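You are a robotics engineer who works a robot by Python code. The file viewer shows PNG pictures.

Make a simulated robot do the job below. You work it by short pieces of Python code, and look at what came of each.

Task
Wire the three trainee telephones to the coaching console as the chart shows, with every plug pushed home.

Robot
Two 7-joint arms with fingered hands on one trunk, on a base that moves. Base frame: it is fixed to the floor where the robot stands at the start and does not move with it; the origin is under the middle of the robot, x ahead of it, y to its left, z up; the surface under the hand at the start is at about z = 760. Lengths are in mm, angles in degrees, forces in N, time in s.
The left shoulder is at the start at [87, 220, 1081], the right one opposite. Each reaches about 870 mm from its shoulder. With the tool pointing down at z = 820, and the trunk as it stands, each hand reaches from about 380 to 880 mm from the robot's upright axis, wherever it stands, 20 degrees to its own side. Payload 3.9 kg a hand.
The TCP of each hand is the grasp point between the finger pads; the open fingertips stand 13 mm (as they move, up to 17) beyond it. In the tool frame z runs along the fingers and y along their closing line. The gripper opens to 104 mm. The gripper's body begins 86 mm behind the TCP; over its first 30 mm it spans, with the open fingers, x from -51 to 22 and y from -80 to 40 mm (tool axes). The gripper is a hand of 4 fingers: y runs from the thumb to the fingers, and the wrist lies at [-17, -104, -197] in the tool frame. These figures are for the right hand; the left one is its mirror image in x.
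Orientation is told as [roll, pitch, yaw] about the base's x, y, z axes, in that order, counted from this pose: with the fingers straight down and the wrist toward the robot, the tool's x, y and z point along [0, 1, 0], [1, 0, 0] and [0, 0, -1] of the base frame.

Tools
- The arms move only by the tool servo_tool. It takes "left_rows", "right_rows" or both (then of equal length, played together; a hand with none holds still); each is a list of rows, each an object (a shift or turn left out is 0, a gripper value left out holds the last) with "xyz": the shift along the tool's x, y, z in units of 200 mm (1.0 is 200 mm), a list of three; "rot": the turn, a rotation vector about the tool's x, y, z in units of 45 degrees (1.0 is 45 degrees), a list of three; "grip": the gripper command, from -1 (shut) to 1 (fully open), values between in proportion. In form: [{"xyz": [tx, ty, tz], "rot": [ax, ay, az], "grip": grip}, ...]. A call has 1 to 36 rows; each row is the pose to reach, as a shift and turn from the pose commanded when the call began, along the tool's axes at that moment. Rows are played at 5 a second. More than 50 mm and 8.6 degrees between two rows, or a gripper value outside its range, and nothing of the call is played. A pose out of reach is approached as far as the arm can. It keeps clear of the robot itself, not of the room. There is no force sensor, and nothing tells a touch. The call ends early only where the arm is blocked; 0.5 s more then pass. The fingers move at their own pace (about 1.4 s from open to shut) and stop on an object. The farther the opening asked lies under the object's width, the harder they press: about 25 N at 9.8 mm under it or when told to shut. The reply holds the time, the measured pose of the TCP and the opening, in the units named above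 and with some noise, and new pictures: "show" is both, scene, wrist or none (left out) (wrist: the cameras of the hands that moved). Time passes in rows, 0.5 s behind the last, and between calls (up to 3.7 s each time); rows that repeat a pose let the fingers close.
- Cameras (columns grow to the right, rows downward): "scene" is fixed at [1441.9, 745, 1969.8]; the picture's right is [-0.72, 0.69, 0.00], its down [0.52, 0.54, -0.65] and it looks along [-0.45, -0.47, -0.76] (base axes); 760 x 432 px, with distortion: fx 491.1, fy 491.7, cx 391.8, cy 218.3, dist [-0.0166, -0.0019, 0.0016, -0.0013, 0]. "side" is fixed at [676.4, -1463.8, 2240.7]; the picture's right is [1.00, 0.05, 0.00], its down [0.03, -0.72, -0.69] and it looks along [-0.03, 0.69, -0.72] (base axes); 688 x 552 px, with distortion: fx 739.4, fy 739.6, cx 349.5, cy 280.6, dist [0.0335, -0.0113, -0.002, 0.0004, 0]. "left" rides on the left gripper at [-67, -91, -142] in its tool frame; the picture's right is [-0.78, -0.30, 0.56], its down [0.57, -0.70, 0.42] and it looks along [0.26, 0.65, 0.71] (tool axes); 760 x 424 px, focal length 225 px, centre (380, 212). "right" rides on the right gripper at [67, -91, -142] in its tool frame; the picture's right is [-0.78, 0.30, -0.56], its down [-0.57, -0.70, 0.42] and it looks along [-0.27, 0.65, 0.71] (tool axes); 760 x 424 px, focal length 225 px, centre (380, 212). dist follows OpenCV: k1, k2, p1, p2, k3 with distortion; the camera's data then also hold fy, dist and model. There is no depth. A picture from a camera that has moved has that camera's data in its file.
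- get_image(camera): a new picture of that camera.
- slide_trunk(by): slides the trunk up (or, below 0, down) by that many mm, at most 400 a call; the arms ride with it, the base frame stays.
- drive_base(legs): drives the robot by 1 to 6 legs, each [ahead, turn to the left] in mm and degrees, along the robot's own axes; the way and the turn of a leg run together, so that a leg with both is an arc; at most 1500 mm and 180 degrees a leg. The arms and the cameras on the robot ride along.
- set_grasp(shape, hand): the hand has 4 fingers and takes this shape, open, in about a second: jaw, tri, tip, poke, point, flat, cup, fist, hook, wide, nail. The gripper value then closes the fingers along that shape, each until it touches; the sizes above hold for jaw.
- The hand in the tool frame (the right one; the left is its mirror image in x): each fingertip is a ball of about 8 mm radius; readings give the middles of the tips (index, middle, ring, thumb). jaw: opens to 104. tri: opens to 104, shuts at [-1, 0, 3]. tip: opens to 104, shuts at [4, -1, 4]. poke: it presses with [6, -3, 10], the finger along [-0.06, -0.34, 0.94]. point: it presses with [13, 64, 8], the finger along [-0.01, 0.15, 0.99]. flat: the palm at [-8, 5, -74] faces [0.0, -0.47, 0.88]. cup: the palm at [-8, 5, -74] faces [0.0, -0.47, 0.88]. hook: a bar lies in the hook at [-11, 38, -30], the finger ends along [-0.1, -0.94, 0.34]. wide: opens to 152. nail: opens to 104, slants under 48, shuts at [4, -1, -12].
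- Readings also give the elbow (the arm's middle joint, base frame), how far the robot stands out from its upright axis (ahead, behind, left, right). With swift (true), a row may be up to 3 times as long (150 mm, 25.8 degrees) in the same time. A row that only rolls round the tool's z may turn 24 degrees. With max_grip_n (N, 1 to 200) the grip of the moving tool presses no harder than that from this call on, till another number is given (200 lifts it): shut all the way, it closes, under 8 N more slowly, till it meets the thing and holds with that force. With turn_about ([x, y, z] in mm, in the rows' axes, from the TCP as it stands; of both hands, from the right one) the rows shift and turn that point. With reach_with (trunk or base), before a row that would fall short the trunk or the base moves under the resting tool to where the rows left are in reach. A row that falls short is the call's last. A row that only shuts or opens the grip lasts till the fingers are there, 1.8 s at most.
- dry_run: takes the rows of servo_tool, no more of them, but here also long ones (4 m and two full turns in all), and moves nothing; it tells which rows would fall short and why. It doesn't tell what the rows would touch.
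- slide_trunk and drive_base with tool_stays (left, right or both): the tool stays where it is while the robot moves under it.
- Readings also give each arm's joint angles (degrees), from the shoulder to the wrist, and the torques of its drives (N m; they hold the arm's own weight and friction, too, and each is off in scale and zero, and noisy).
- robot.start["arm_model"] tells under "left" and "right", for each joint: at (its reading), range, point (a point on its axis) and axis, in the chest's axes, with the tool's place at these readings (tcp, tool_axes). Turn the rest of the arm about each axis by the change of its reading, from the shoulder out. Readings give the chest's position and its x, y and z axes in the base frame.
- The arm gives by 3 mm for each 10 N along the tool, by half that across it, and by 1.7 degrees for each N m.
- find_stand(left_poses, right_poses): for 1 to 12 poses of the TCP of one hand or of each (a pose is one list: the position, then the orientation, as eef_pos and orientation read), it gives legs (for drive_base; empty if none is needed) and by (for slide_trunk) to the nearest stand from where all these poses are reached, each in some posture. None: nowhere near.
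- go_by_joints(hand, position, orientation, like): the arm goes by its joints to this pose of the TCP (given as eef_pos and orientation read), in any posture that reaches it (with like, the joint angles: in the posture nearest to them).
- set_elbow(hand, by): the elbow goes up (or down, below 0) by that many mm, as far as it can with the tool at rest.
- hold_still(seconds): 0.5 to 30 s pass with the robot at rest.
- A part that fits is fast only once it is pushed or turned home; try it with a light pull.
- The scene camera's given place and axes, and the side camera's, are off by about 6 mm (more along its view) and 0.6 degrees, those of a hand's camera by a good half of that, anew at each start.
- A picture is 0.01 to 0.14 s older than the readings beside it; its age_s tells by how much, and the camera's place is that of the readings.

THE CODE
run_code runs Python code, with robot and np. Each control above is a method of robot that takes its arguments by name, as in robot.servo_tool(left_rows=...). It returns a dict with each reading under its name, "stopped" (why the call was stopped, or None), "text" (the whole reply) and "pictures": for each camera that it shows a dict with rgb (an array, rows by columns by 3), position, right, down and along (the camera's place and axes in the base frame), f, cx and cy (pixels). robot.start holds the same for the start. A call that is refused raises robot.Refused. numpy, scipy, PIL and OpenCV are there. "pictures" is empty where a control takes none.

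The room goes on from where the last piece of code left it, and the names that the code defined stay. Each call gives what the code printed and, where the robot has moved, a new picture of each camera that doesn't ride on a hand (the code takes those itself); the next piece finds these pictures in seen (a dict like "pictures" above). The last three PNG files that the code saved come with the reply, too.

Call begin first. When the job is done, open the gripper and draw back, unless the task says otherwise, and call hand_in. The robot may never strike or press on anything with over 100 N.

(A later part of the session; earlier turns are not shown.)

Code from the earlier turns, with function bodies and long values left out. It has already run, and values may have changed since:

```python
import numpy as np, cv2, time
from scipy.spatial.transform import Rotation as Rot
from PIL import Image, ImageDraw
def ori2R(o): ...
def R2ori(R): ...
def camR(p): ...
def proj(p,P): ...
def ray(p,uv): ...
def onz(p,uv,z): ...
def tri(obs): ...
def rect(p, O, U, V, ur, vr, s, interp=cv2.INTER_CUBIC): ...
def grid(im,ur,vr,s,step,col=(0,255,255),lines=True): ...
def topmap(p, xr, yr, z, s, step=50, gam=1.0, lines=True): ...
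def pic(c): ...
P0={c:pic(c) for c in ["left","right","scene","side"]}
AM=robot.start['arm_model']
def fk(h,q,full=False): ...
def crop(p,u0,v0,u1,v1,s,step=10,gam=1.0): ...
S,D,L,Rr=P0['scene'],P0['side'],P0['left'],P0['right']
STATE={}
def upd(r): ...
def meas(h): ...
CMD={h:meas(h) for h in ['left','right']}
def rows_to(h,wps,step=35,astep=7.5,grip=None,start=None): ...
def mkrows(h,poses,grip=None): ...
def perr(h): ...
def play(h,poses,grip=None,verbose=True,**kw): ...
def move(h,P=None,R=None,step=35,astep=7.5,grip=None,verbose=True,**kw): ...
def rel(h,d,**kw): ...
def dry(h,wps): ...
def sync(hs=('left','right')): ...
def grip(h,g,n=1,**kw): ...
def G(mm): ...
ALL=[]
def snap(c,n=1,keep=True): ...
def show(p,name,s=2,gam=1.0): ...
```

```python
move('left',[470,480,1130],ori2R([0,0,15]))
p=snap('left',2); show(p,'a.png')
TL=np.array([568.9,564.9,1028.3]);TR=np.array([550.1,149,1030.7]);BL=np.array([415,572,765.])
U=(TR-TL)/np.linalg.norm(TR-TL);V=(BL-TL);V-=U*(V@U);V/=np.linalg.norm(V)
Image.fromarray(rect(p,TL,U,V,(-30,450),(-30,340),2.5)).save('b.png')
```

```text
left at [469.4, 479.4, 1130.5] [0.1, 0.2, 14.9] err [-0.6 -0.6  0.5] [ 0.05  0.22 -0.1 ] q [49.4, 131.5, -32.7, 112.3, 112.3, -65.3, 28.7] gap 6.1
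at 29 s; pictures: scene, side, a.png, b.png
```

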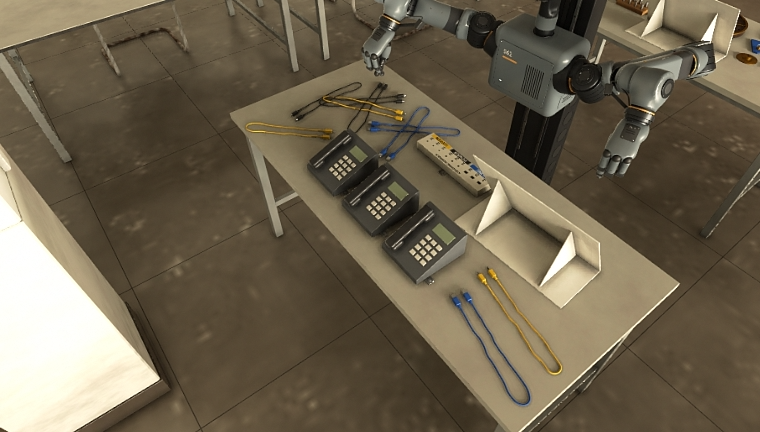

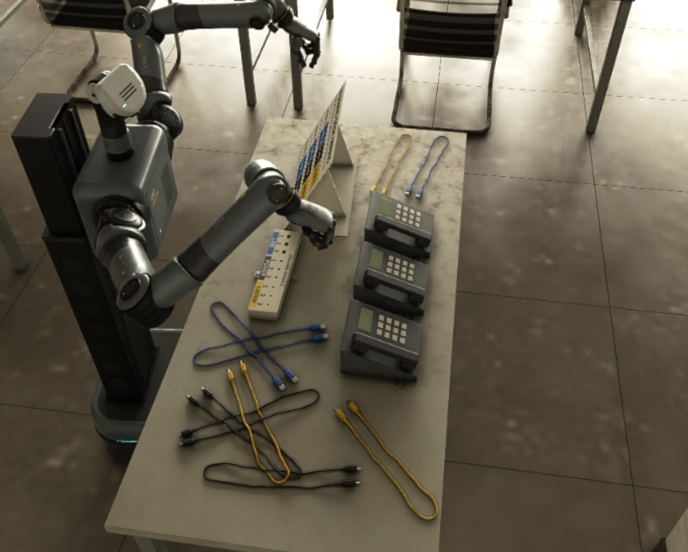

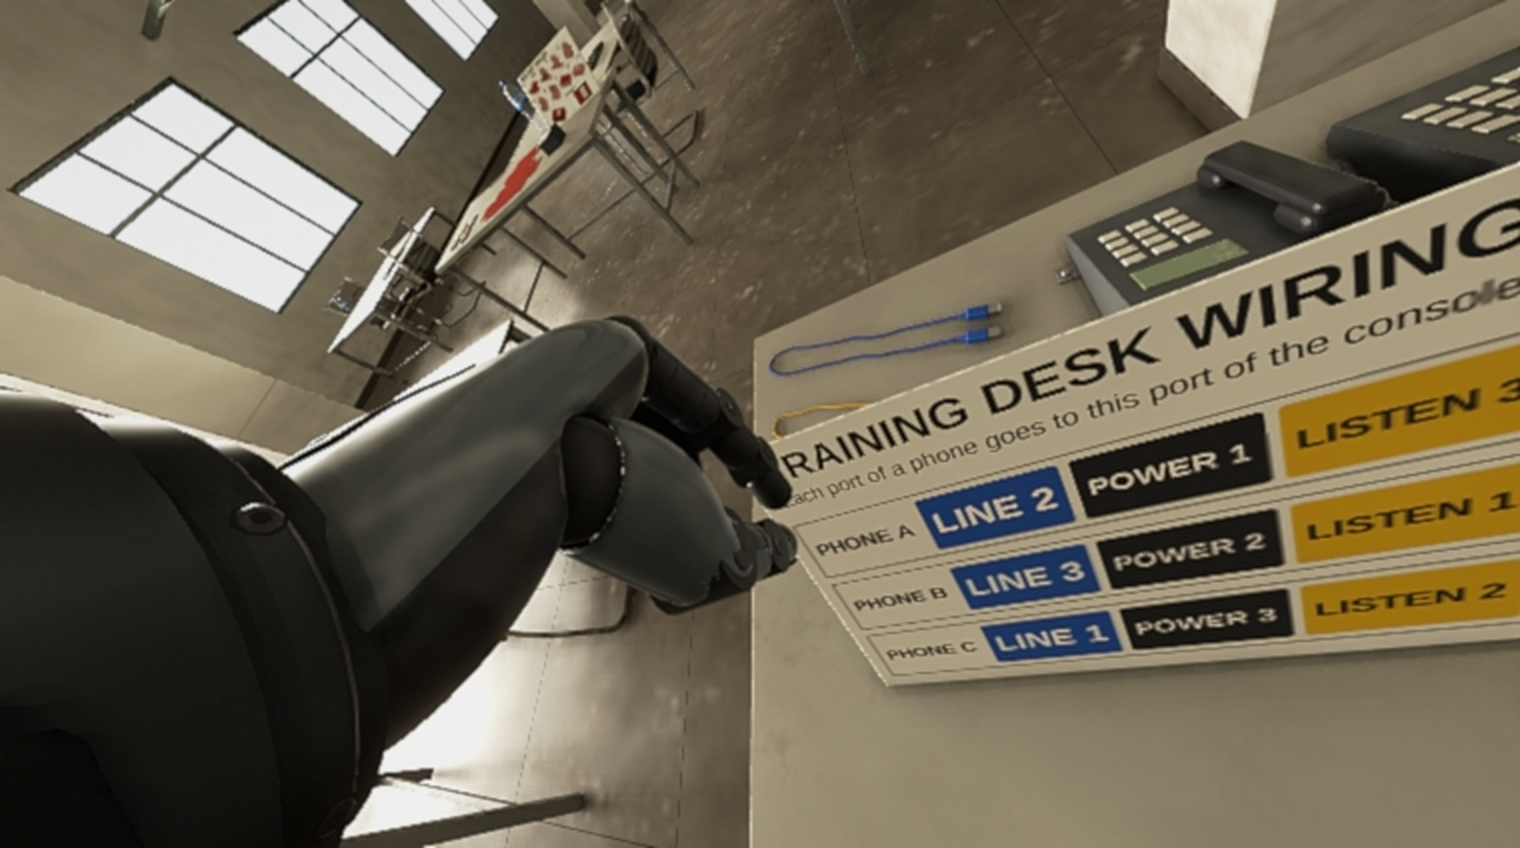

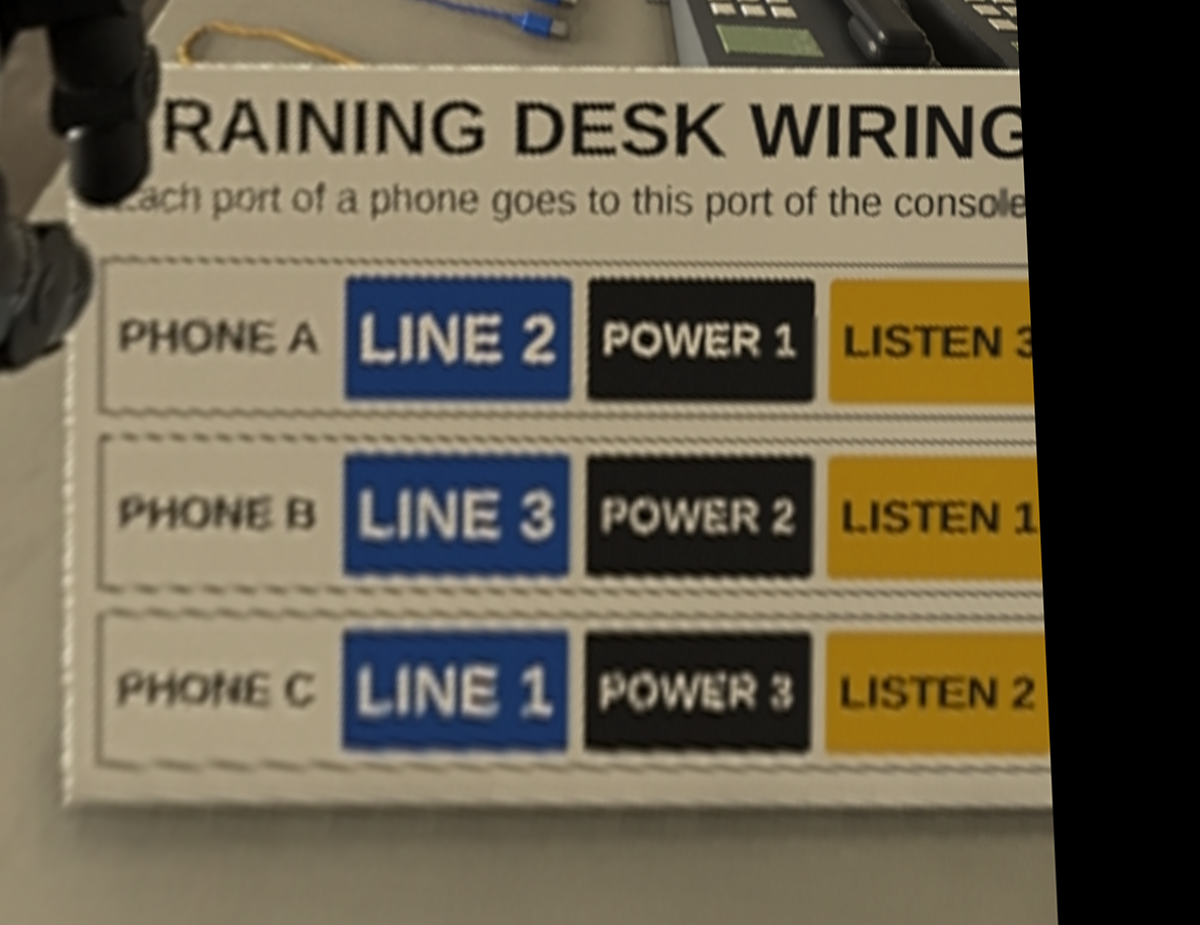

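```python
CHART={'A':{'LINE':2,'POWER':1,'LISTEN':3},'B':{'LINE':3,'POWER':2,'LISTEN':1},'C':{'LINE':1,'POWER':3,'LISTEN':2}}
def trunk(by,**kw):
    r=upd(robot.slide_trunk(by=by,**kw)); sync(); print('trunk',r['stopped'],r['chest position']); return r
trunk(150)
move('right',[500,-170,960],ori2R([0,0,0]))
p=snap('right',2); show(p,'a.png')
print(STATE['right_elbow'],STATE['chest position'])
```

```text
trunk None [0.0, 0.7, 1221.4]
right at [500.1, -169.3, 959.1] [0.0, 0.1, 0.0] err [ 0.1  0.7 -0.9] [0.  0.1 0. ] q [45.4, 76.1, -47.8, 122.8, -128.8, 68.8, -118.9] gap 0.0
[217.5, -477.0, 1199.9] [-0.3, 0.7, 1221.4]
at 34 s; pictures: scene, side, a.png
```

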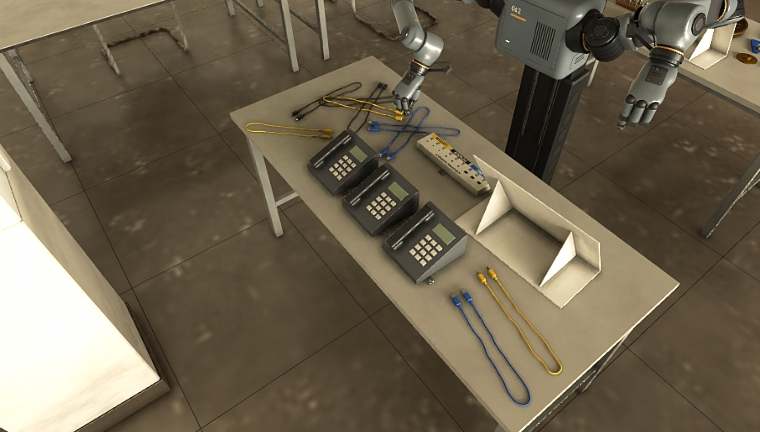

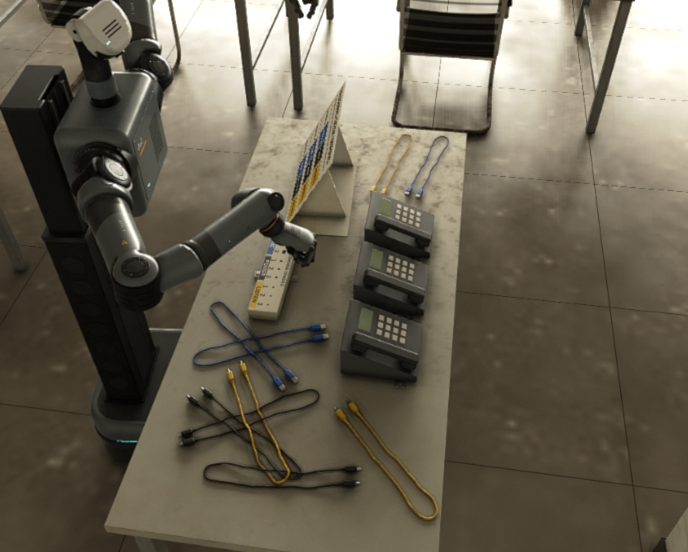

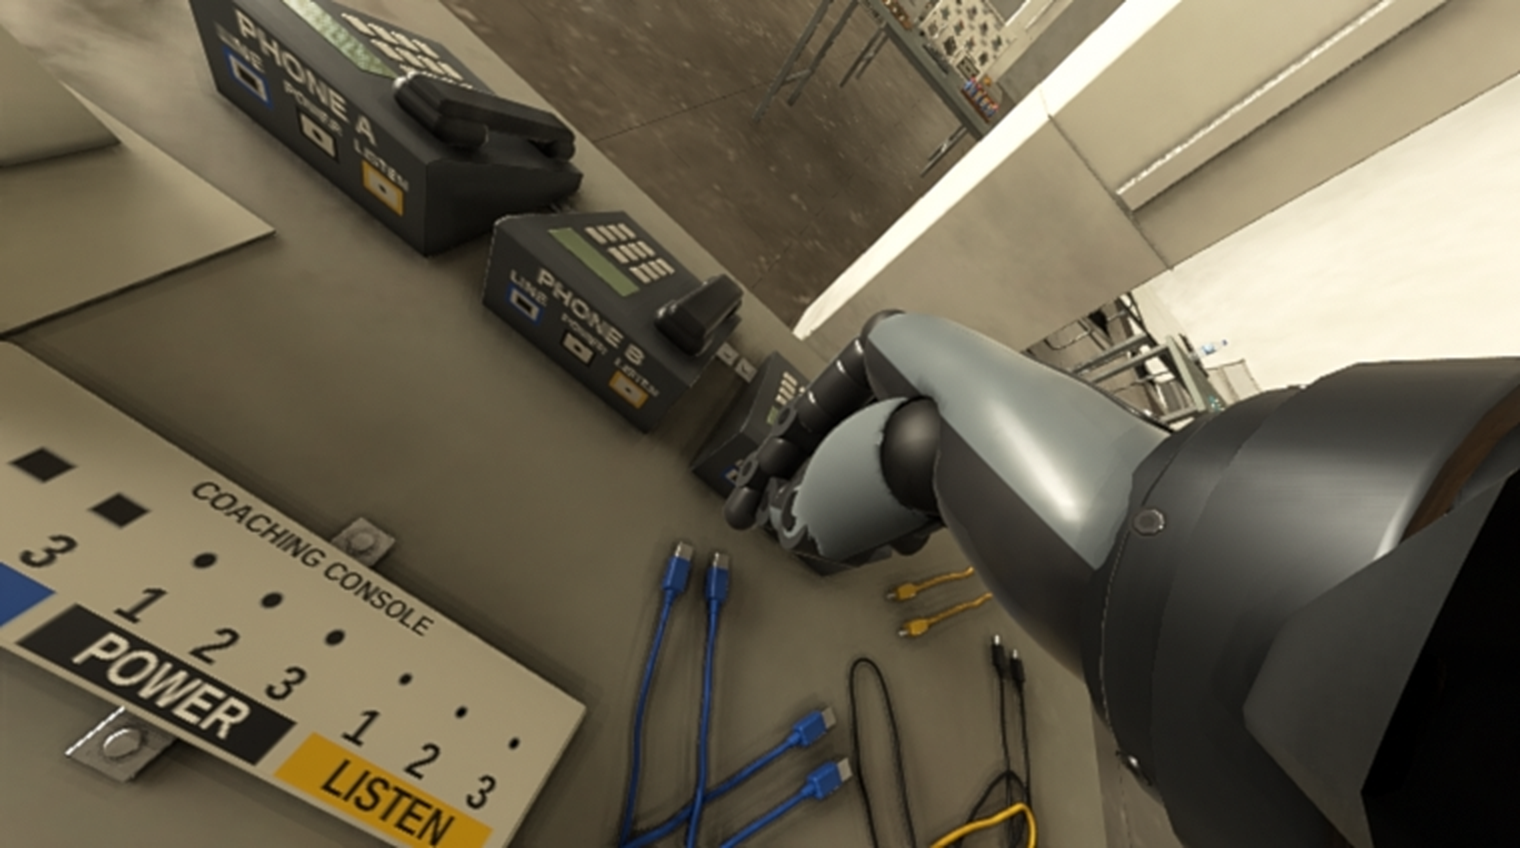

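```python
grip('right',G(12))
move('right',[540,-130,1150],ori2R([0,0,0]))
move('left',[470,300,1170],ori2R([0,0,-30]))
p=snap('left',1); show(p,'a.png')
print(STATE['right_fingertips'])
```

```text
right at [540.4, -130.9, 1150.1] [0.0, 0.2, 0.0] err [ 0.4 -0.9  0.1] [ 0.   0.2 -0. ] q [69.0, 68.3, -40.4, 110.2, -111.6, 89.3, -127.7] gap 12.7
left at [470.5, 299.4, 1170.4] [0.3, -0.3, -30.1] err [ 0.5 -0.6  0.4] [ 0.11 -0.41 -0.1 ] q [55.4, 122.3, -39.2, 132.3, 120.3, -50.1, 3.2] gap 6.1
[[8.0, 13.0, 3.8], [-11.3, -3.6, -47.0], [-29.7, -7.5, -53.7], [0.1, -14.5, 2.9]]
at 39 s; pictures: scene, side, a.png
```

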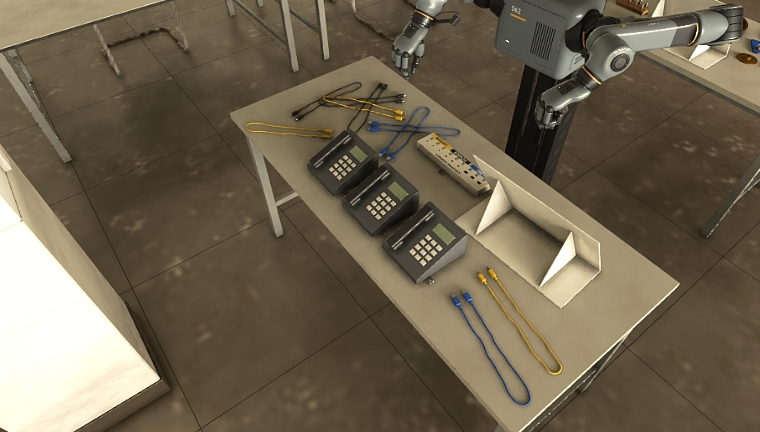

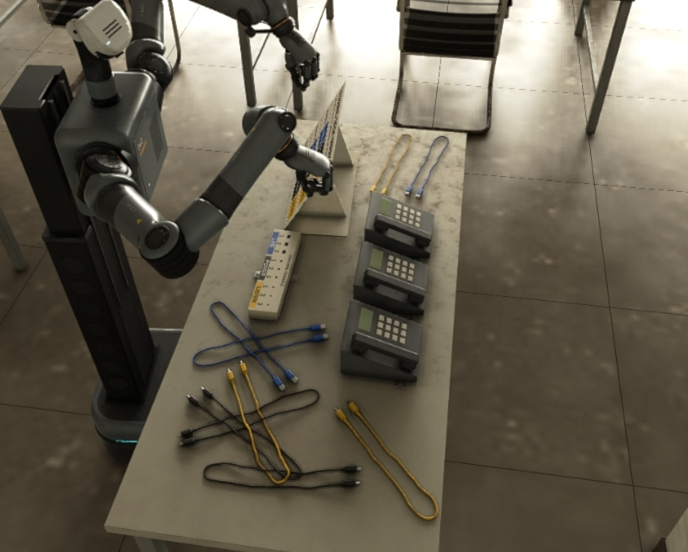

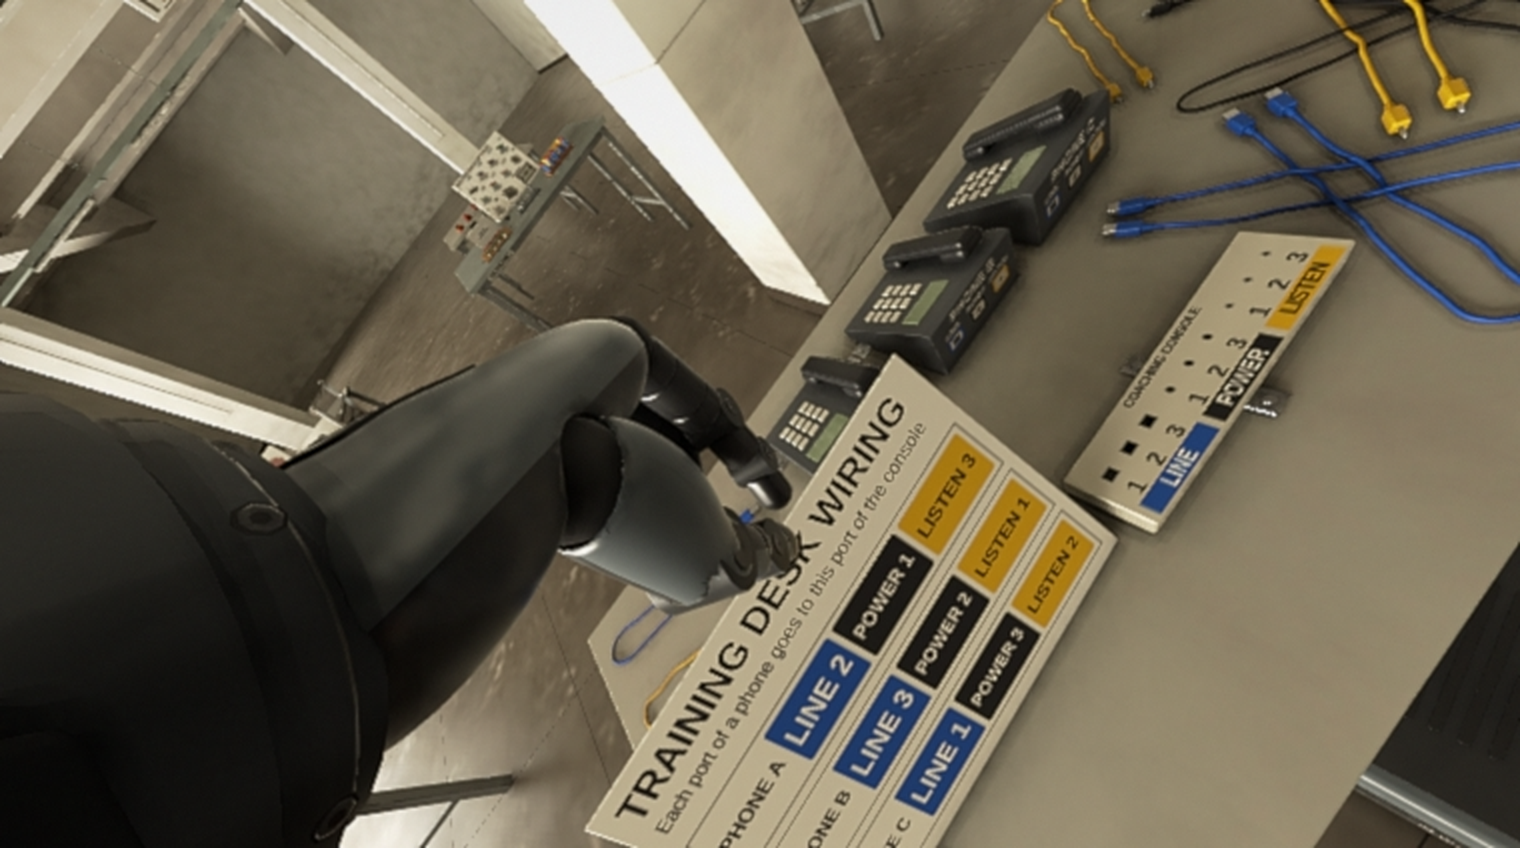

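```python
def Rv(v): return Rot.from_rotvec(np.radians(np.array(v,float))).as_matrix()
def unit(v): v=np.array(v,float); return v/np.linalg.norm(v)
# nominal camera in tool
CT={}
for h in ['left','right']:
    p=P0[h]; P=np.array(robot.start[h+'_eef_pos']); R=ori2R(robot.start[h+'_orientation'])
    CT[h]=(R.T@(p['position']-P), camR(p)@R)   # rows: right, down, along in tool axes
    print(h,CT[h])
def camfrom(h,P,R):
    M=CT[h][1]@R.T
    return {'position':P+R@CT[h][0],'right':M[0],'down':M[1],'along':M[2],'f':224.7,'cx':380.,'cy':212.}
_AX={h:np.array([unit(a) for a in AM[h]['axis']]) for h in AM}; _PT={h:np.array(AM[h]['point']) for h in AM}
_K={h:[np.array([[0,-a[2],a[1]],[a[2],0,-a[0]],[-a[1],a[0],0]]) for a in _AX[h]] for h in AM}
_K2={h:[k@k for k in _K[h]] for h in AM}
_TA={}
for h in AM:
    u,s,vt=np.linalg.svd(np.array(AM[h]['tool_axes']).T); _TA[h]=u@vt
LIM=np.array(AM['right']['range']); I3=np.eye(3)
def fk(h,q):
    R=I3;t=np.zeros(3);pts=np.empty((7,3));axs=np.empty((7,3)); d=np.radians(np.asarray(q)-AM[h]['at'])
    s=np.sin(d);c=1-np.cos(d)
    for i in range(7):
        p=_PT[h][i]; pts[i]=R@p+t; axs[i]=R@_AX[h][i]
        R=R@(I3+s[i]*_K[h][i]+c[i]*_K2[h][i]); t=pts[i]-R@p
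    return R@np.array(AM[h]['tcp'])+t,R@_TA[h],pts,axs
def logR(R):
    v=np.array([R[2,1]-R[1,2],R[0,2]-R[2,0],R[1,0]-R[0,1]])/2; s=np.linalg.norm(v); c=(np.trace(R)-1)/2
    return v*(np.arctan2(s,c)/s) if s>1e-9 else v
def ik(h,P,R,q0,it=60,marg=2,center=0.0):
    q=np.array(q0,float)
    for k in range(it):
        Pq,Rq,pts,axs=fk(h,q)
        e=np.r_[P-Pq,300*logR(R@Rq.T)]
        if np.linalg.norm(e)<0.3: break
        J=np.r_[np.cross(axs,Pq-pts).T,300*axs.T]
        n=np.linalg.norm(e)
        if n>120: e=e*120/n
        W=np.ones(7)
        for _ in range(3):
            Jw=J*W; dq=np.degrees(W*(Jw.T@np.linalg.solve(Jw@Jw.T+100*np.eye(6),e)))
            bad=((q<=LIM[:,0]+marg+1e-6)&(dq<0))|((q>=LIM[:,1]-marg-1e-6)&(dq>0))
            if not bad.any(): break
            W[bad]=0
        q=np.clip(q+dq,LIM[:,0]+marg,LIM[:,1]-marg)
    Pq,Rq,pts,axs=fk(h,q)
    return q,np.linalg.norm(np.r_[P-Pq,300*logR(R@Rq.T)])
def chest():
    return np.array(STATE['chest position'],float),np.array(STATE['chest axes'],float).T
for h in AM:
    C,CR=chest(); P,R,pts,axs=fk(h,STATE[h+'_joint angles']); print(h,C+CR@P-meas(h)[0],np.degrees(logR(CR@R@meas(h)[1].T)))
for o in [[0,-45,-45],[0,-60,-45],[-20,-50,-50]]:
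    c=camfrom('left',np.array([520,200,1180.]),ori2R(o)); P,R=meas('right')
    print(o,c['position'],proj(c,np.array([P,P+R@[-17,-104,-197],P+R@[67,-91,-142]])))
    dry('left',[([520,200,1180.],ori2R(o))])
```

```text
left (array([ -66.6,  -92.3, -143.4]), array([[-0.78, -0.3 ,  0.56],
       [ 0.57, -0.7 ,  0.42],
       [ 0.27,  0.65,  0.71]]))
right (array([  68.66,  -90.73, -143.64]), array([[-0.78,  0.29, -0.56],
       [-0.57, -0.7 ,  0.43],
       [-0.27,  0.65,  0.71]]))
left [-0.23 -0.23 -0.64] [-0.13  0.03 -0.08]
right [-1.47  1.33 -0.19] [-0.   -0.04  0.02]
[0, -45, -45] [ 355.06  270.76 1216.13] [[526.24 139.88]
 [522.24 -44.92]
 [511.26  11.76]]
every row is in reach
[0, -60, -45] [ 352.46  273.35 1171.77] [[554.17 171.74]
 [533.47  12.71]
 [522.51  52.68]]
left hand would fall short: row 2 (row 2: joint 3, 5 at its end (1 is at the shoulder); short by 10.0 mm and 5.0 degrees; another posture of the arm reaches the last pose; with reach_with the robot looks for a place from which the rows are in reach)
left fingertips at the last pose, as now bent (base frame): [[521.0, 189.0, 1187.0], [499.0, 237.0, 1201.0], [507.0, 257.0, 1202.0], [519.0, 202.0, 1169.0]]
[-20, -50, -50] [ 393.92  329.19 1210.55] [[479.05 204.7 ]
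 [495.47  79.39]
 [489.53 107.77]]
left hand would fall short: row 1 (row 1: joint 3, 5 at its end (1 is at the shoulder); short by 29.0 mm and 16.0 degrees; another posture of the arm reaches the last pose; with reach_with the robot looks for a place from which the rows are in reach)
left fingertips at the last pose, as now bent (base frame): [[519.0, 189.0, 1188.0], [520.0, 242.0, 1204.0], [534.0, 257.0, 1202.0], [517.0, 204.0, 1170.0]]
at 39 s; pictures: scene, side
```

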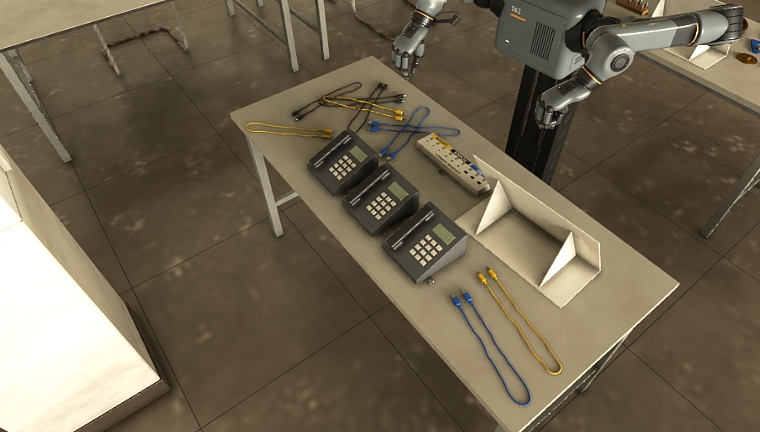

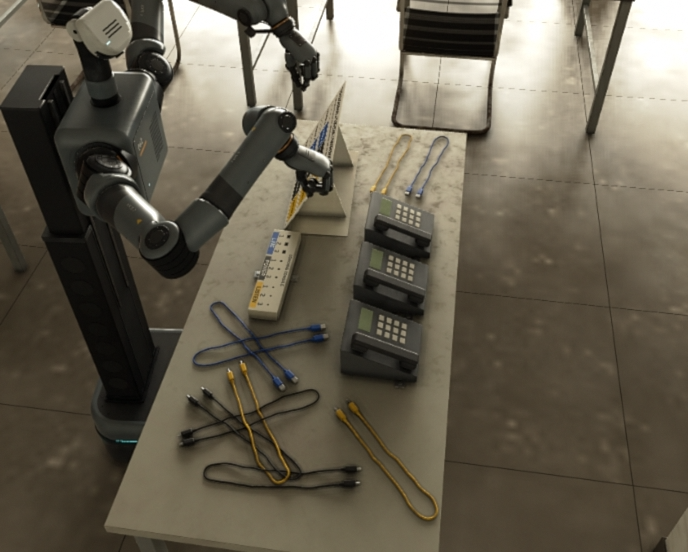

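```python
move('left',[600,140,1230],ori2R([0,-40,-30]))
p=snap('left',1); show(p,'a.png')
for p in ALL:
    h=p['cam']; P=np.array(p['state'][h+'_eef_pos']); R=ori2R(p['state'][h+'_orientation'])
    print(h,R.T@(p['position']-P), np.degrees(logR((camR(p)@R).T@CT[h][1])))
P,R=meas('right')
ur=(-200,100);vr=(-260,40)
grid(rect(p,P,R[:,1],R[:,2],ur,vr,3.),ur,vr,3.,20).save('b.png'); print(R.T@(p['position']-P))
```

```text
left at [599.6, 140.3, 1232.4] [-0.1, -40.4, -29.5] err [-0.4  0.3  2.4] [-0.26 -0.31  0.44] q [43.7, 87.5, -35.7, 130.5, 38.2, -28.8, 59.7] gap 6.1
left [ -66.53  -90.19 -143.9 ] [-0.02 -0.04  0.03]
right [  67.    -90.75 -144.84] [-0.03 -0.13 -0.11]
left [ -65.97  -90.03 -144.22] [-0.01 -0.15  0.09]
left [ -66.55  -89.94 -143.01] [-0.07 -0.07  0.21]
[ 291.8  -112.43 -131.5 ]
at 41 s; pictures: scene, side, a.png, b.png
```

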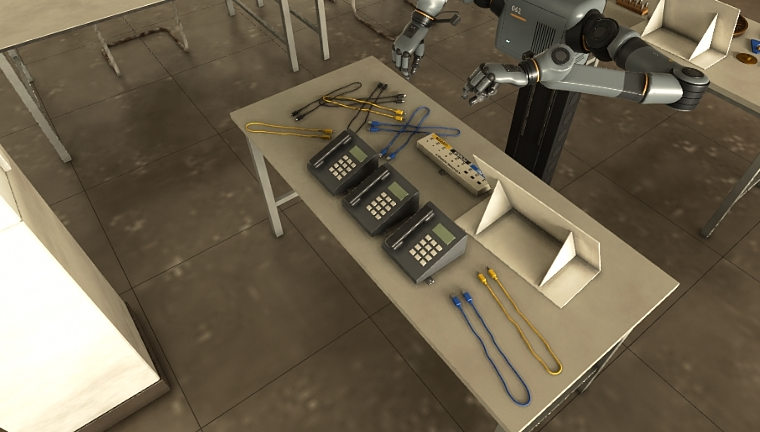

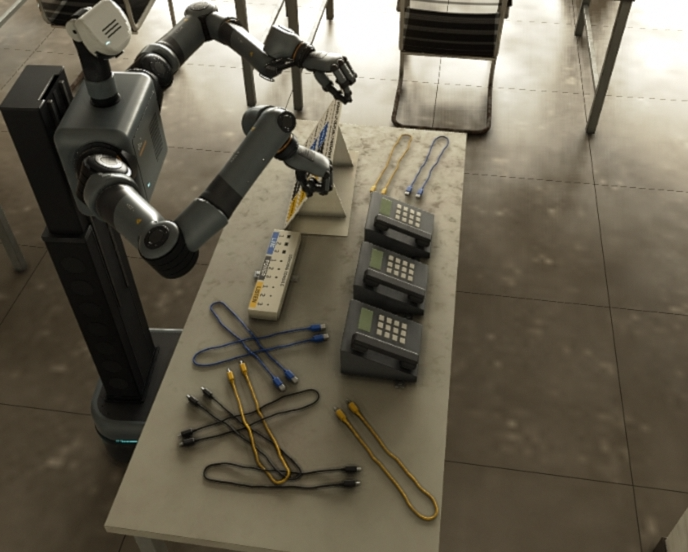

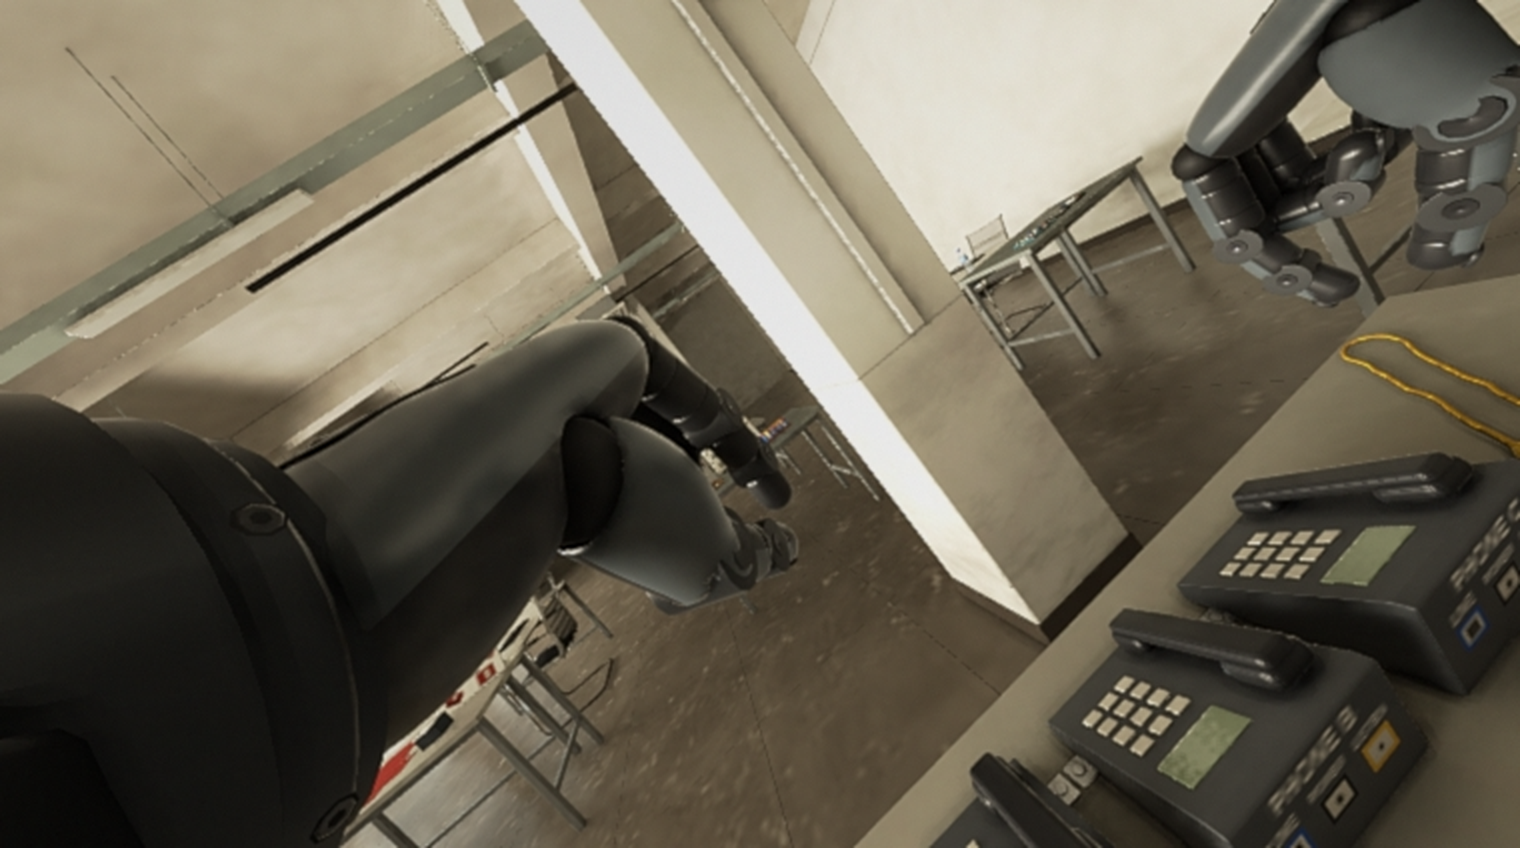

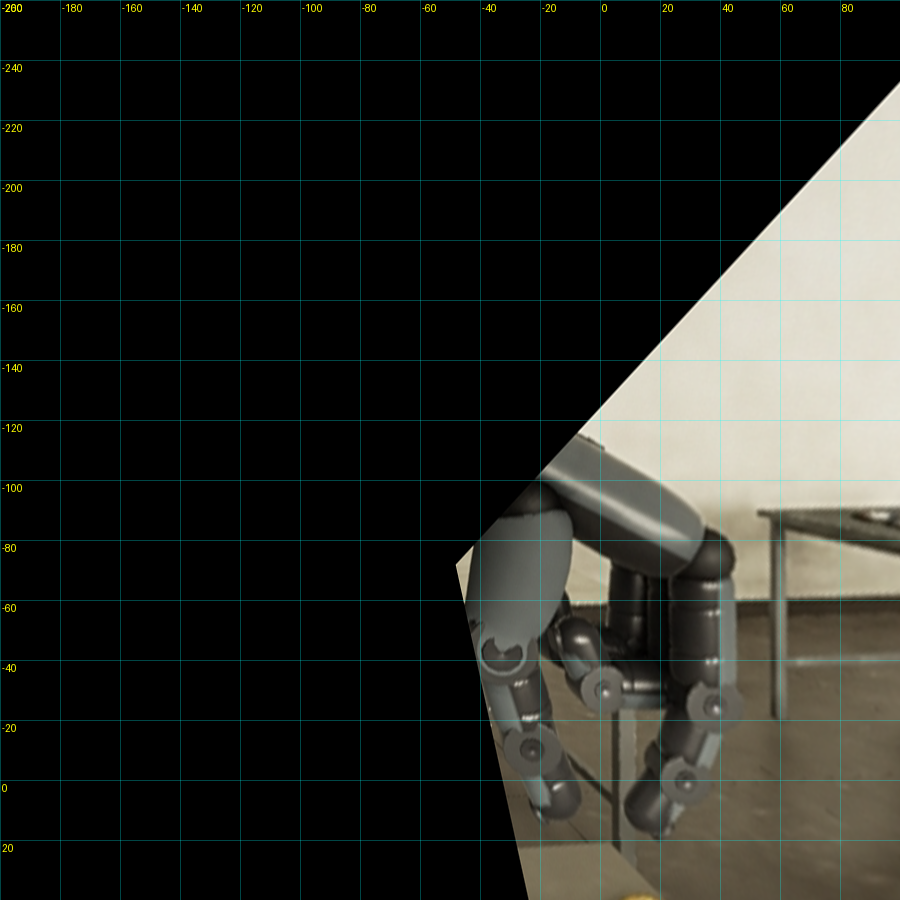

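```python
ims=[]
for P,o in [([560,-160,1040],[0,0,0]),([560,-160,1040],[0,0,80])]:
    move('right',P,ori2R(o))
    p=snap('left',1); P,R=meas('right'); c=R.T@(p['position']-P); print(c)
    ax=1 if abs(c[0])>abs(c[1]) else 0
    ur=(-170,80) if ax==1 else (-120,130);vr=(-270,40)
    ims.append(np.array(grid(rect(p,P,R[:,ax],R[:,2],ur,vr,3.),ur,vr,3.,20)))
Image.fromarray(np.hstack(ims)).save('b.png'); show(p,'a.png')
```

```text
right at [558.9, -160.1, 1038.2] [0.0, 0.2, 0.1] err [-1.1 -0.1 -1.8] [-0.   0.2  0.1] q [56.8, 70.9, -45.4, 111.1, -119.7, 75.1, -128.0] gap 12.7
[ 322.43 -132.19 -245.04]
!! STOP None [ 1.  -0.7 -0.5] [  0.09  -0.06 -46.8 ]
t: 44.0
left_eef_pos: [601.3, 140.6, 1231.2]
left_orientation: [0.0, -40.4, -29.5]
left_finger_gap: 6.1
left_shape: tip
left_fingertips: [[-8.2, 9.0, 3.6], [10.5, -3.9, -45.3], [30.0, -6.6, -54.5], [-0.1, -11.7, 2.7]]
left_joint angles: [43.5, 87.4, -35.9, 130.5, 37.5, -28.6, 60.1]
left_joint torques: [10.73, 6.56, 8.56, -1.2, -1.03, 0.59, 0.09]
left_elbow: [179.3, 492.3, 1245.0]
right_eef_pos: [561.0, -160.7, 1039.5]
right_orientation: [0.0, -0.1, 33.2]
right_finger_gap: 12.7
right_shape: tip
right_fingertips: [[8.0, 13.0, 3.8], [-11.3, -3.6, -47.0], [-29.7, -7.5, -53.7], [0.1, -14.5, 2.9]]
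right_joint angles: [64.3, 79.6, -61.4, 104.2, -90.9, 50.4, -172.8]
right_joint torques: [13.23, 6.08
Traceback (most recent call last):
  File "code12", line 4, in <module>
    move('right',P,ori2R(o))
    ~~~~^^^^^^^^^^^^^^^^^^^^
  File "code6", line 38, in move
    return play(h,rows_to(h,[(P,R)],step,astep),grip,verbose,**kw)
  File "code6", line 33, in play
    print('!! STOP',r['stopped'],e,a); print(r['text'][:700]); CMD[h]=meas(h); raise RuntimeError('stopped')
                                                                               ^^^^^^^^^^^^^^^^^^^^^^^^^^^^^
RuntimeError: stopped
at 44 s; pictures: scene, side
```

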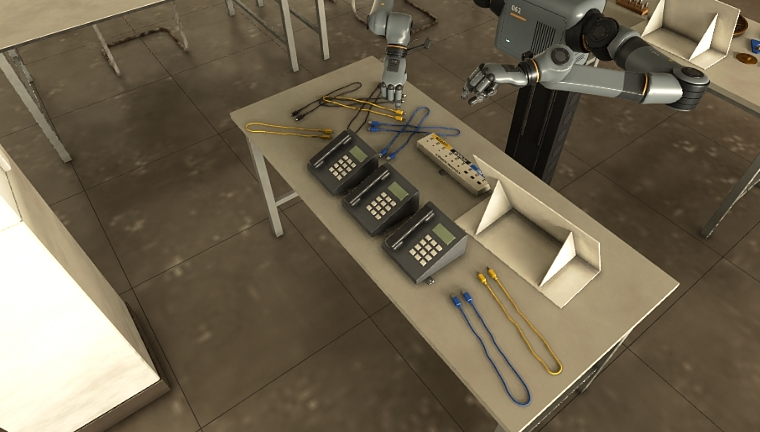

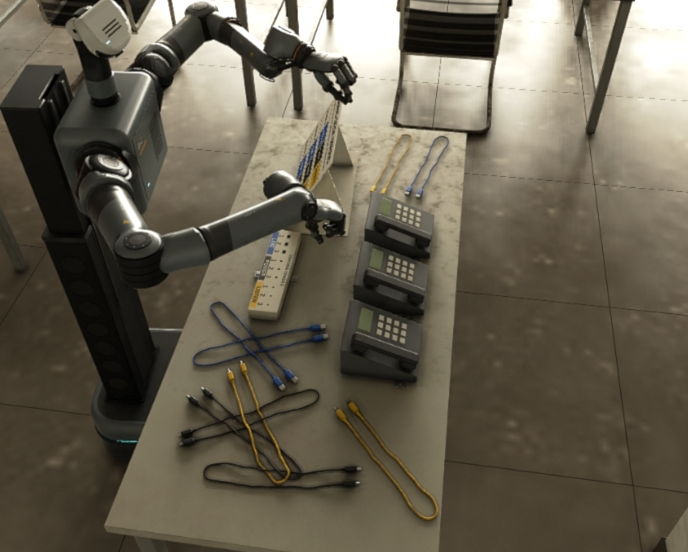

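```python
def hand_spheres(h):
    s=[(8,13,4,8),(9,20,-3,9),(9,26,-10,9),(10,32,-20,9),(10,37,-30,10),(10,36,-45,10),(10,36,-60,11),(10,35,-75,12),
       (0,-14,3,8),(0,-19,-5,9),(0,-24,-13,10),(0,-29,-28,11),(0,-34,-42,13),(0,-32,-58,18),(0,-30,-76,21),
       (-11,30,-30,10),(-11,16,-29,9),(-11,2,-29,9),(-11,-4,-46,8),(-11,33,-52,11),(-11,35,-75,12),
       (-33,25,-33,10),(-32,12,-34,9),(-31,0,-36,9),(-30,-7,-54,8),(-34,28,-52,11),(-35,30,-73,12),
       (5,12,-88,17),(-32,12,-88,18),(3,-12,-103,20),(-31,-12,-103,20),(0,-36,-115,23),(-30,-36,-115,22),
       (-17,-56,-133,36),(-17,-71,-153,43),(-17,-104,-197,56),(67,-91,-142,22),(72,-101,-153,24),(40,-88,-160,14)]
    s=np.array(s,float)
    if h=='left': s[:,0]*=-1
    return s
HS={h:hand_spheres(h) for h in AM}
def arm_spheres(pts):
    out=[]
    for t in (0.4,0.6,0.8): out.append(np.r_[pts[1]+(pts[3]-pts[1])*t,55])
    out.append(np.r_[pts[3],65])
    for t in np.linspace(0.15,0.9,6): out.append(np.r_[pts[3]+(pts[5]-pts[3])*t,52])
    return np.array(out)
def box(c,half,R): return (np.array(c,float),np.array(half,float),np.array(R))
RT=Rv([0,0,-6.3])
ENV={}
ENV['table']=box([540,-20,740],[350,790,20],RT)
ENV['console']=box([408,-27,785],[40,160,25],RT)
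for n,(x,y) in {'A':(654,163),'B':(630,-52),'C':(606,-267)}.items():
    o=np.array([x,y,760.])
    ENV['ph'+n]=box(o+RT@[100,0,48],[100,88,48],RT)
    ENV['hs'+n]=box(o+RT@[110,-55,105],[90,25,25],RT)
Uc=unit(TR-TL);Vc=BL-TL;Vc=unit(Vc-Uc*(Vc@Uc))
ENV['chart']=box(TL+Uc*208+Vc*152,[210,156,4],np.array([Uc,Vc,np.cross(Uc,Vc)]).T)
ENV['chartbase']=box([505,360,764],[96,212,4],Rv([0,0,-2.6]))
for yy in (238,483):
    for k in range(6):
        z=775+k*32; x0=415+(z-760)*0.54; x1=590-(z-760)*0.33
        ENV['gus%d_%d'%(yy,k)]=box([(x0+x1)/2,yy,z],[(x1-x0)/2+4,4,16],Rv([0,0,-2.6]))
def envarr():
    global _EC,_EH,_ER,_EN
    _EN=list(ENV); _EC=np.array([ENV[k][0] for k in _EN]);_EH=np.array([ENV[k][1] for k in _EN]);_ER=np.array([ENV[k][2] for k in _EN])
envarr()
def sdist(S):
    d=np.abs(np.einsum('sbi,bij->sbj',S[:,None,:3]-_EC[None],_ER))-_EH[None]
    return np.linalg.norm(np.maximum(d,0),axis=2)+np.minimum(d.max(2),0)-S[:,3:4]
def handS(h,P,R):
    s=HS[h]; return np.c_[P+s[:,:3]@R.T,s[:,3]]
def clr(S):
    d=sdist(S); i,j=np.unravel_index(d.argmin(),d.shape); return round(float(d[i,j]),1),int(i),_EN[j]
def robotS(h,q,C=None,CR=None):
    if C is None: C,CR=chest()
    P,R,pts,axs=fk(h,q); A=arm_spheres(pts); A[:,:3]=C+A[:,:3]@CR.T
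    return np.r_[handS(h,C+CR@P,CR@R),A]
def selfclr(h,q):
    S=robotS(h,q,np.zeros(3),I3); S=np.r_[S[:len(HS[h])],S[len(HS[h])+3:]]
    d=np.abs(S[:,:3]-[-30,0,-300])-[150,145,430]
    return float((np.linalg.norm(np.maximum(d,0),axis=1)+np.minimum(d.max(1),0)-S[:,3]).min())
def ikw(h,P,R,q0,C=None,CR=None,**kw):
    if C is None: C,CR=chest()
    return ik(h,CR.T@(np.array(P,float)-C),CR.T@R,q0,**kw)
def qnow(h): return np.array(STATE[h+'_joint angles'],float)
def marg(q): return float(np.minimum(q-LIM[:,0],LIM[:,1]-q).min())
rng=np.random.default_rng(0)
def postures(h,P,R,C=None,CR=None,n=30):
    out=[]
    for k in range(n):
        q0=qnow(h) if k==0 else np.array([rng.uniform(0,110),rng.uniform(20,120),rng.uniform(-100,60),rng.uniform(50,130),rng.uniform(-150,150),rng.uniform(-90,90),rng.uniform(-150,150)])
        q,e=ikw(h,P,R,q0,C,CR)
        if e<1: out.append((marg(q),clr(robotS(h,q,C,CR)[len(HS[h]):])[0],selfclr(h,q),q))
    out.sort(key=lambda o:-min(o[0],25,o[1]/2,o[2]/2)-0.01*o[0]); return out
def goj(h,P,R,like):
    r=upd(robot.go_by_joints(hand=h,position=list(map(float,P)),orientation=list(map(float,R2ori(R))),like=list(map(float,like))))
    CMD[h]=(np.array(P,float),R); e,a=perr(h)
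    print('goj',h,r['stopped'],e,a,STATE[h+'_joint angles'])
    if r['stopped'] or np.linalg.norm(e)>6: sync([h]); raise RuntimeError('goj')
for o in postures('right',[560,-260,1120],ori2R([0,0,40]))[:8]: print(o)
move('right',[560,-260,1120],ori2R([0,0,20]))
q=qnow('right'); q[4]+=180;q[5]*=-1;q[6]+=180
goj('right',*CMD['right'],q)
```

```text
(27.555471846241858, 343.6, 279.8893405503153, array([ 33.02,  70.74, -10.26, 116.44,  85.29, -78.77,   2.27]))
(27.196644963242846, 389.2, 288.6617099109406, array([ 37.26,  80.66, -18.72, 116.8 ,  92.13, -69.92,   2.49]))
(26.580515159675002, 397.8, 286.6948348351294, array([ 48.18,  90.08, -33.86, 117.42,  99.36, -60.87,   1.61]))
(26.492267668836178, 408.0, 262.0239459893275, array([ 123.72,   95.32, -119.45,  117.51,  114.42,  -42.94,   -5.14]))
(18.29959523716994, 409.0, 241.57840447808678, array([-46.49, 128.7 ,  51.32, 108.38, 125.73, -41.85, -10.76]))
(16.93254861009615, 408.3, 242.2529787185136, array([-48.63, 130.07,  39.74,  92.76, -34.63,  42.43, 140.16]))
(16.124777843720835, 410.0, 235.0495214171541, array([-40.45, 130.88,  44.38, 108.23, 130.02, -40.1 , -13.01]))
(12.083589639501398, 249.0, 222.10213727230683, array([  34.71,   41.27,   12.26,   95.7 , -118.14,  102.92,  155.62]))
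right at [557.3, -259.7, 1121.6] [0.0, -0.1, 20.0] err [-2.7  0.3  1.6] [ 0.03 -0.09 -0.  ] q [64.6, 94.6, -55.4, 103.7, -81.8, 56.3, -172.6] gap 12.7
goj right None [ 0.4 -1.  -0.6] [-0.03  0.09 -0.  ] [62.9, 96.4, -53.0, 124.9, 86.0, -56.3, 31.0]
at 50 s; pictures: scene, side
```

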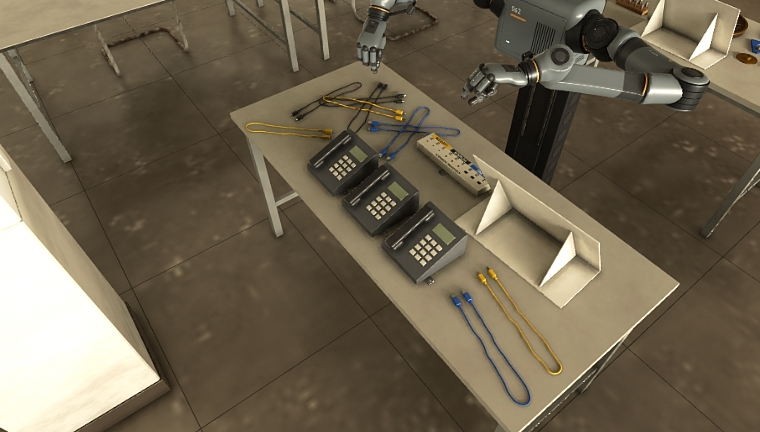

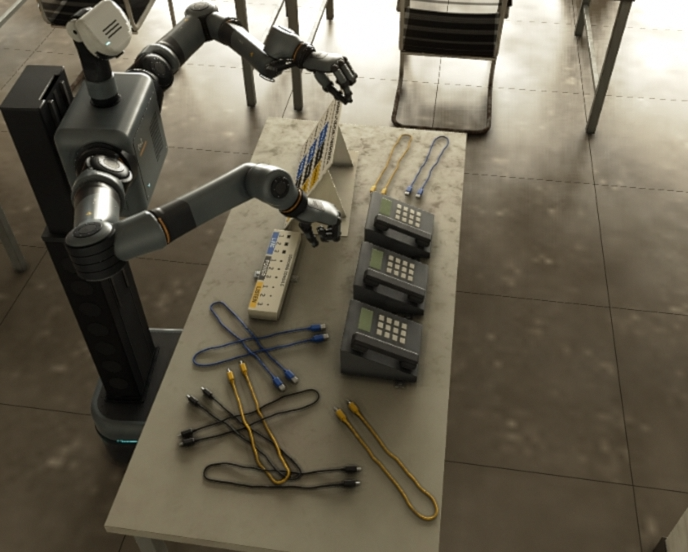

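```python
def check(h,wps,q0=None,start=None,C=None,CR=None,other=True):
    q=qnow(h) if q0 is None else q0; nh=len(HS[h]); wh=(1e9,);wa=(1e9,);wm=1e9;we=0;wo=1e9;ws=1e9
    o='left' if h=='right' else 'right'; So=robotS(o,qnow(o),C,CR)
    for P,R in rows_to(h,wps,20,5,start=start):
        q,e=ikw(h,P,R,q,C,CR); S=robotS(h,q,C,CR); S[:nh]=handS(h,P,R)
        wh=min(wh,clr(S[:nh]));wa=min(wa,clr(S[nh:]));wm=min(wm,marg(q));we=max(we,e); ws=min(ws,selfclr(h,q))
        wo=min(wo,(np.linalg.norm(S[:,None,:3]-So[None,:,:3],axis=2)-S[:,None,3]-So[None,:,3]).min())
    return dict(hand=wh,arm=wa,marg=round(wm),ikerr=round(we,1),other=round(wo),self=round(ws),q=np.round(q))
def smove(h,wps,mh=12,ma=25,mo=20,step=35,astep=7.5,grip=None,verbose=True,**kw):
    if isinstance(wps,tuple): wps=[wps]
    wps=[(np.array(P,float),R) for P,R in wps]
    c=check(h,wps)
    if c['hand'][0]<mh or c['arm'][0]<ma or c['other']<mo: print(c); raise RuntimeError('clearance')
    poses=rows_to(h,wps,step=1e4,astep=60)
    t=robot.dry_run(**{h+'_rows':mkrows(h,poses)})['text']
    if not t.startswith('every'): print(t,c); raise RuntimeError('reach')
    r=play(h,rows_to(h,wps,step,astep),grip,verbose,**kw)
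    if verbose: print('   clr',c['hand'],c['arm'],'now arm',clr(robotS(h,qnow(h))[len(HS[h]):]))
    return r
def overlay(p,S,s=2):
    im=Image.fromarray(p['rgb']).resize((p['rgb'].shape[1]*s,p['rgb'].shape[0]*s),Image.LANCZOS); d=ImageDraw.Draw(im)
    for x in S:
        v=unit(x[:3]-p['position']); a=unit(np.cross(v,[0.1,0.2,1]));b=np.cross(v,a); t=np.linspace(0,6.283,24)
        uv=(proj(p,x[:3]+x[3]*(np.outer(np.cos(t),a)+np.outer(np.sin(t),b)))+0.5)*s
        if uv.min()>-3000 and uv.max()<5000: d.line([tuple(u) for u in uv],fill=(0,255,0))
    return im
def vview(p,X,fov=0.5,n=700,up=(0,0,1),gam=1.0):
    # virtual pinhole view, centred on world point X
    a=unit(np.array(X,float)-p['position']); r=unit(np.cross(a,up)); d=np.cross(a,r); f=n/2/fov
    g=(np.arange(n)-n/2)/f
    Pw=p['position']+100*(a+g[None,:,None]*r+g[:,None,None]*d)
    uv=proj(p,Pw).astype(np.float32)
    im=cv2.remap(p['rgb'],uv[...,0],uv[...,1],cv2.INTER_CUBIC)
    if gam!=1: im=(255*(im/255.)**gam).astype(np.uint8)
    return {'position':p['position'],'right':r,'down':d,'along':a,'f':f,'cx':n/2,'cy':n/2,'rgb':im}
ims=[]
for P,o in [([560,-160,1040],[0,0,75]),([560,-200,1100],[0,-40,75])]:
    smove('right',(P,ori2R(o)))
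    p=snap('left',1); P,R=meas('right')
    v=vview(p,P+R@[0,-30,-100],0.45); ims.append(np.array(overlay(v,robotS('right',qnow('right')),1)))
    ims.append(v['rgb'])
Image.fromarray(np.vstack([np.hstack(ims[:2]),np.hstack(ims[2:])])).save('b.png')
```

```text
right at [559.8, -160.5, 1041.9] [0.0, 0.1, 74.9] err [-0.2 -0.5  1.9] [-0.1   0.03 -0.1 ] q [61.6, 73.7, -53.2, 108.8, 109.2, -61.2, -31.2] gap 12.7
   clr (161.6, 0, 'hsB') (309.4, 9, 'hsC') now arm (309.2, 9, 'hsC')
right at [560.9, -199.6, 1098.6] [-0.1, -40.0, 74.8] err [ 0.9  0.4 -1.4] [-0.02 -0.07 -0.26] q [31.8, 78.3, -22.6, 99.6, 150.9, -55.5, -69.2] gap 12.7
   clr (169.4, 0, 'hsB') (275.8, 9, 'hsC') now arm (274.4, 9, 'hsC')
at 54 s; pictures: scene, side, b.png
```

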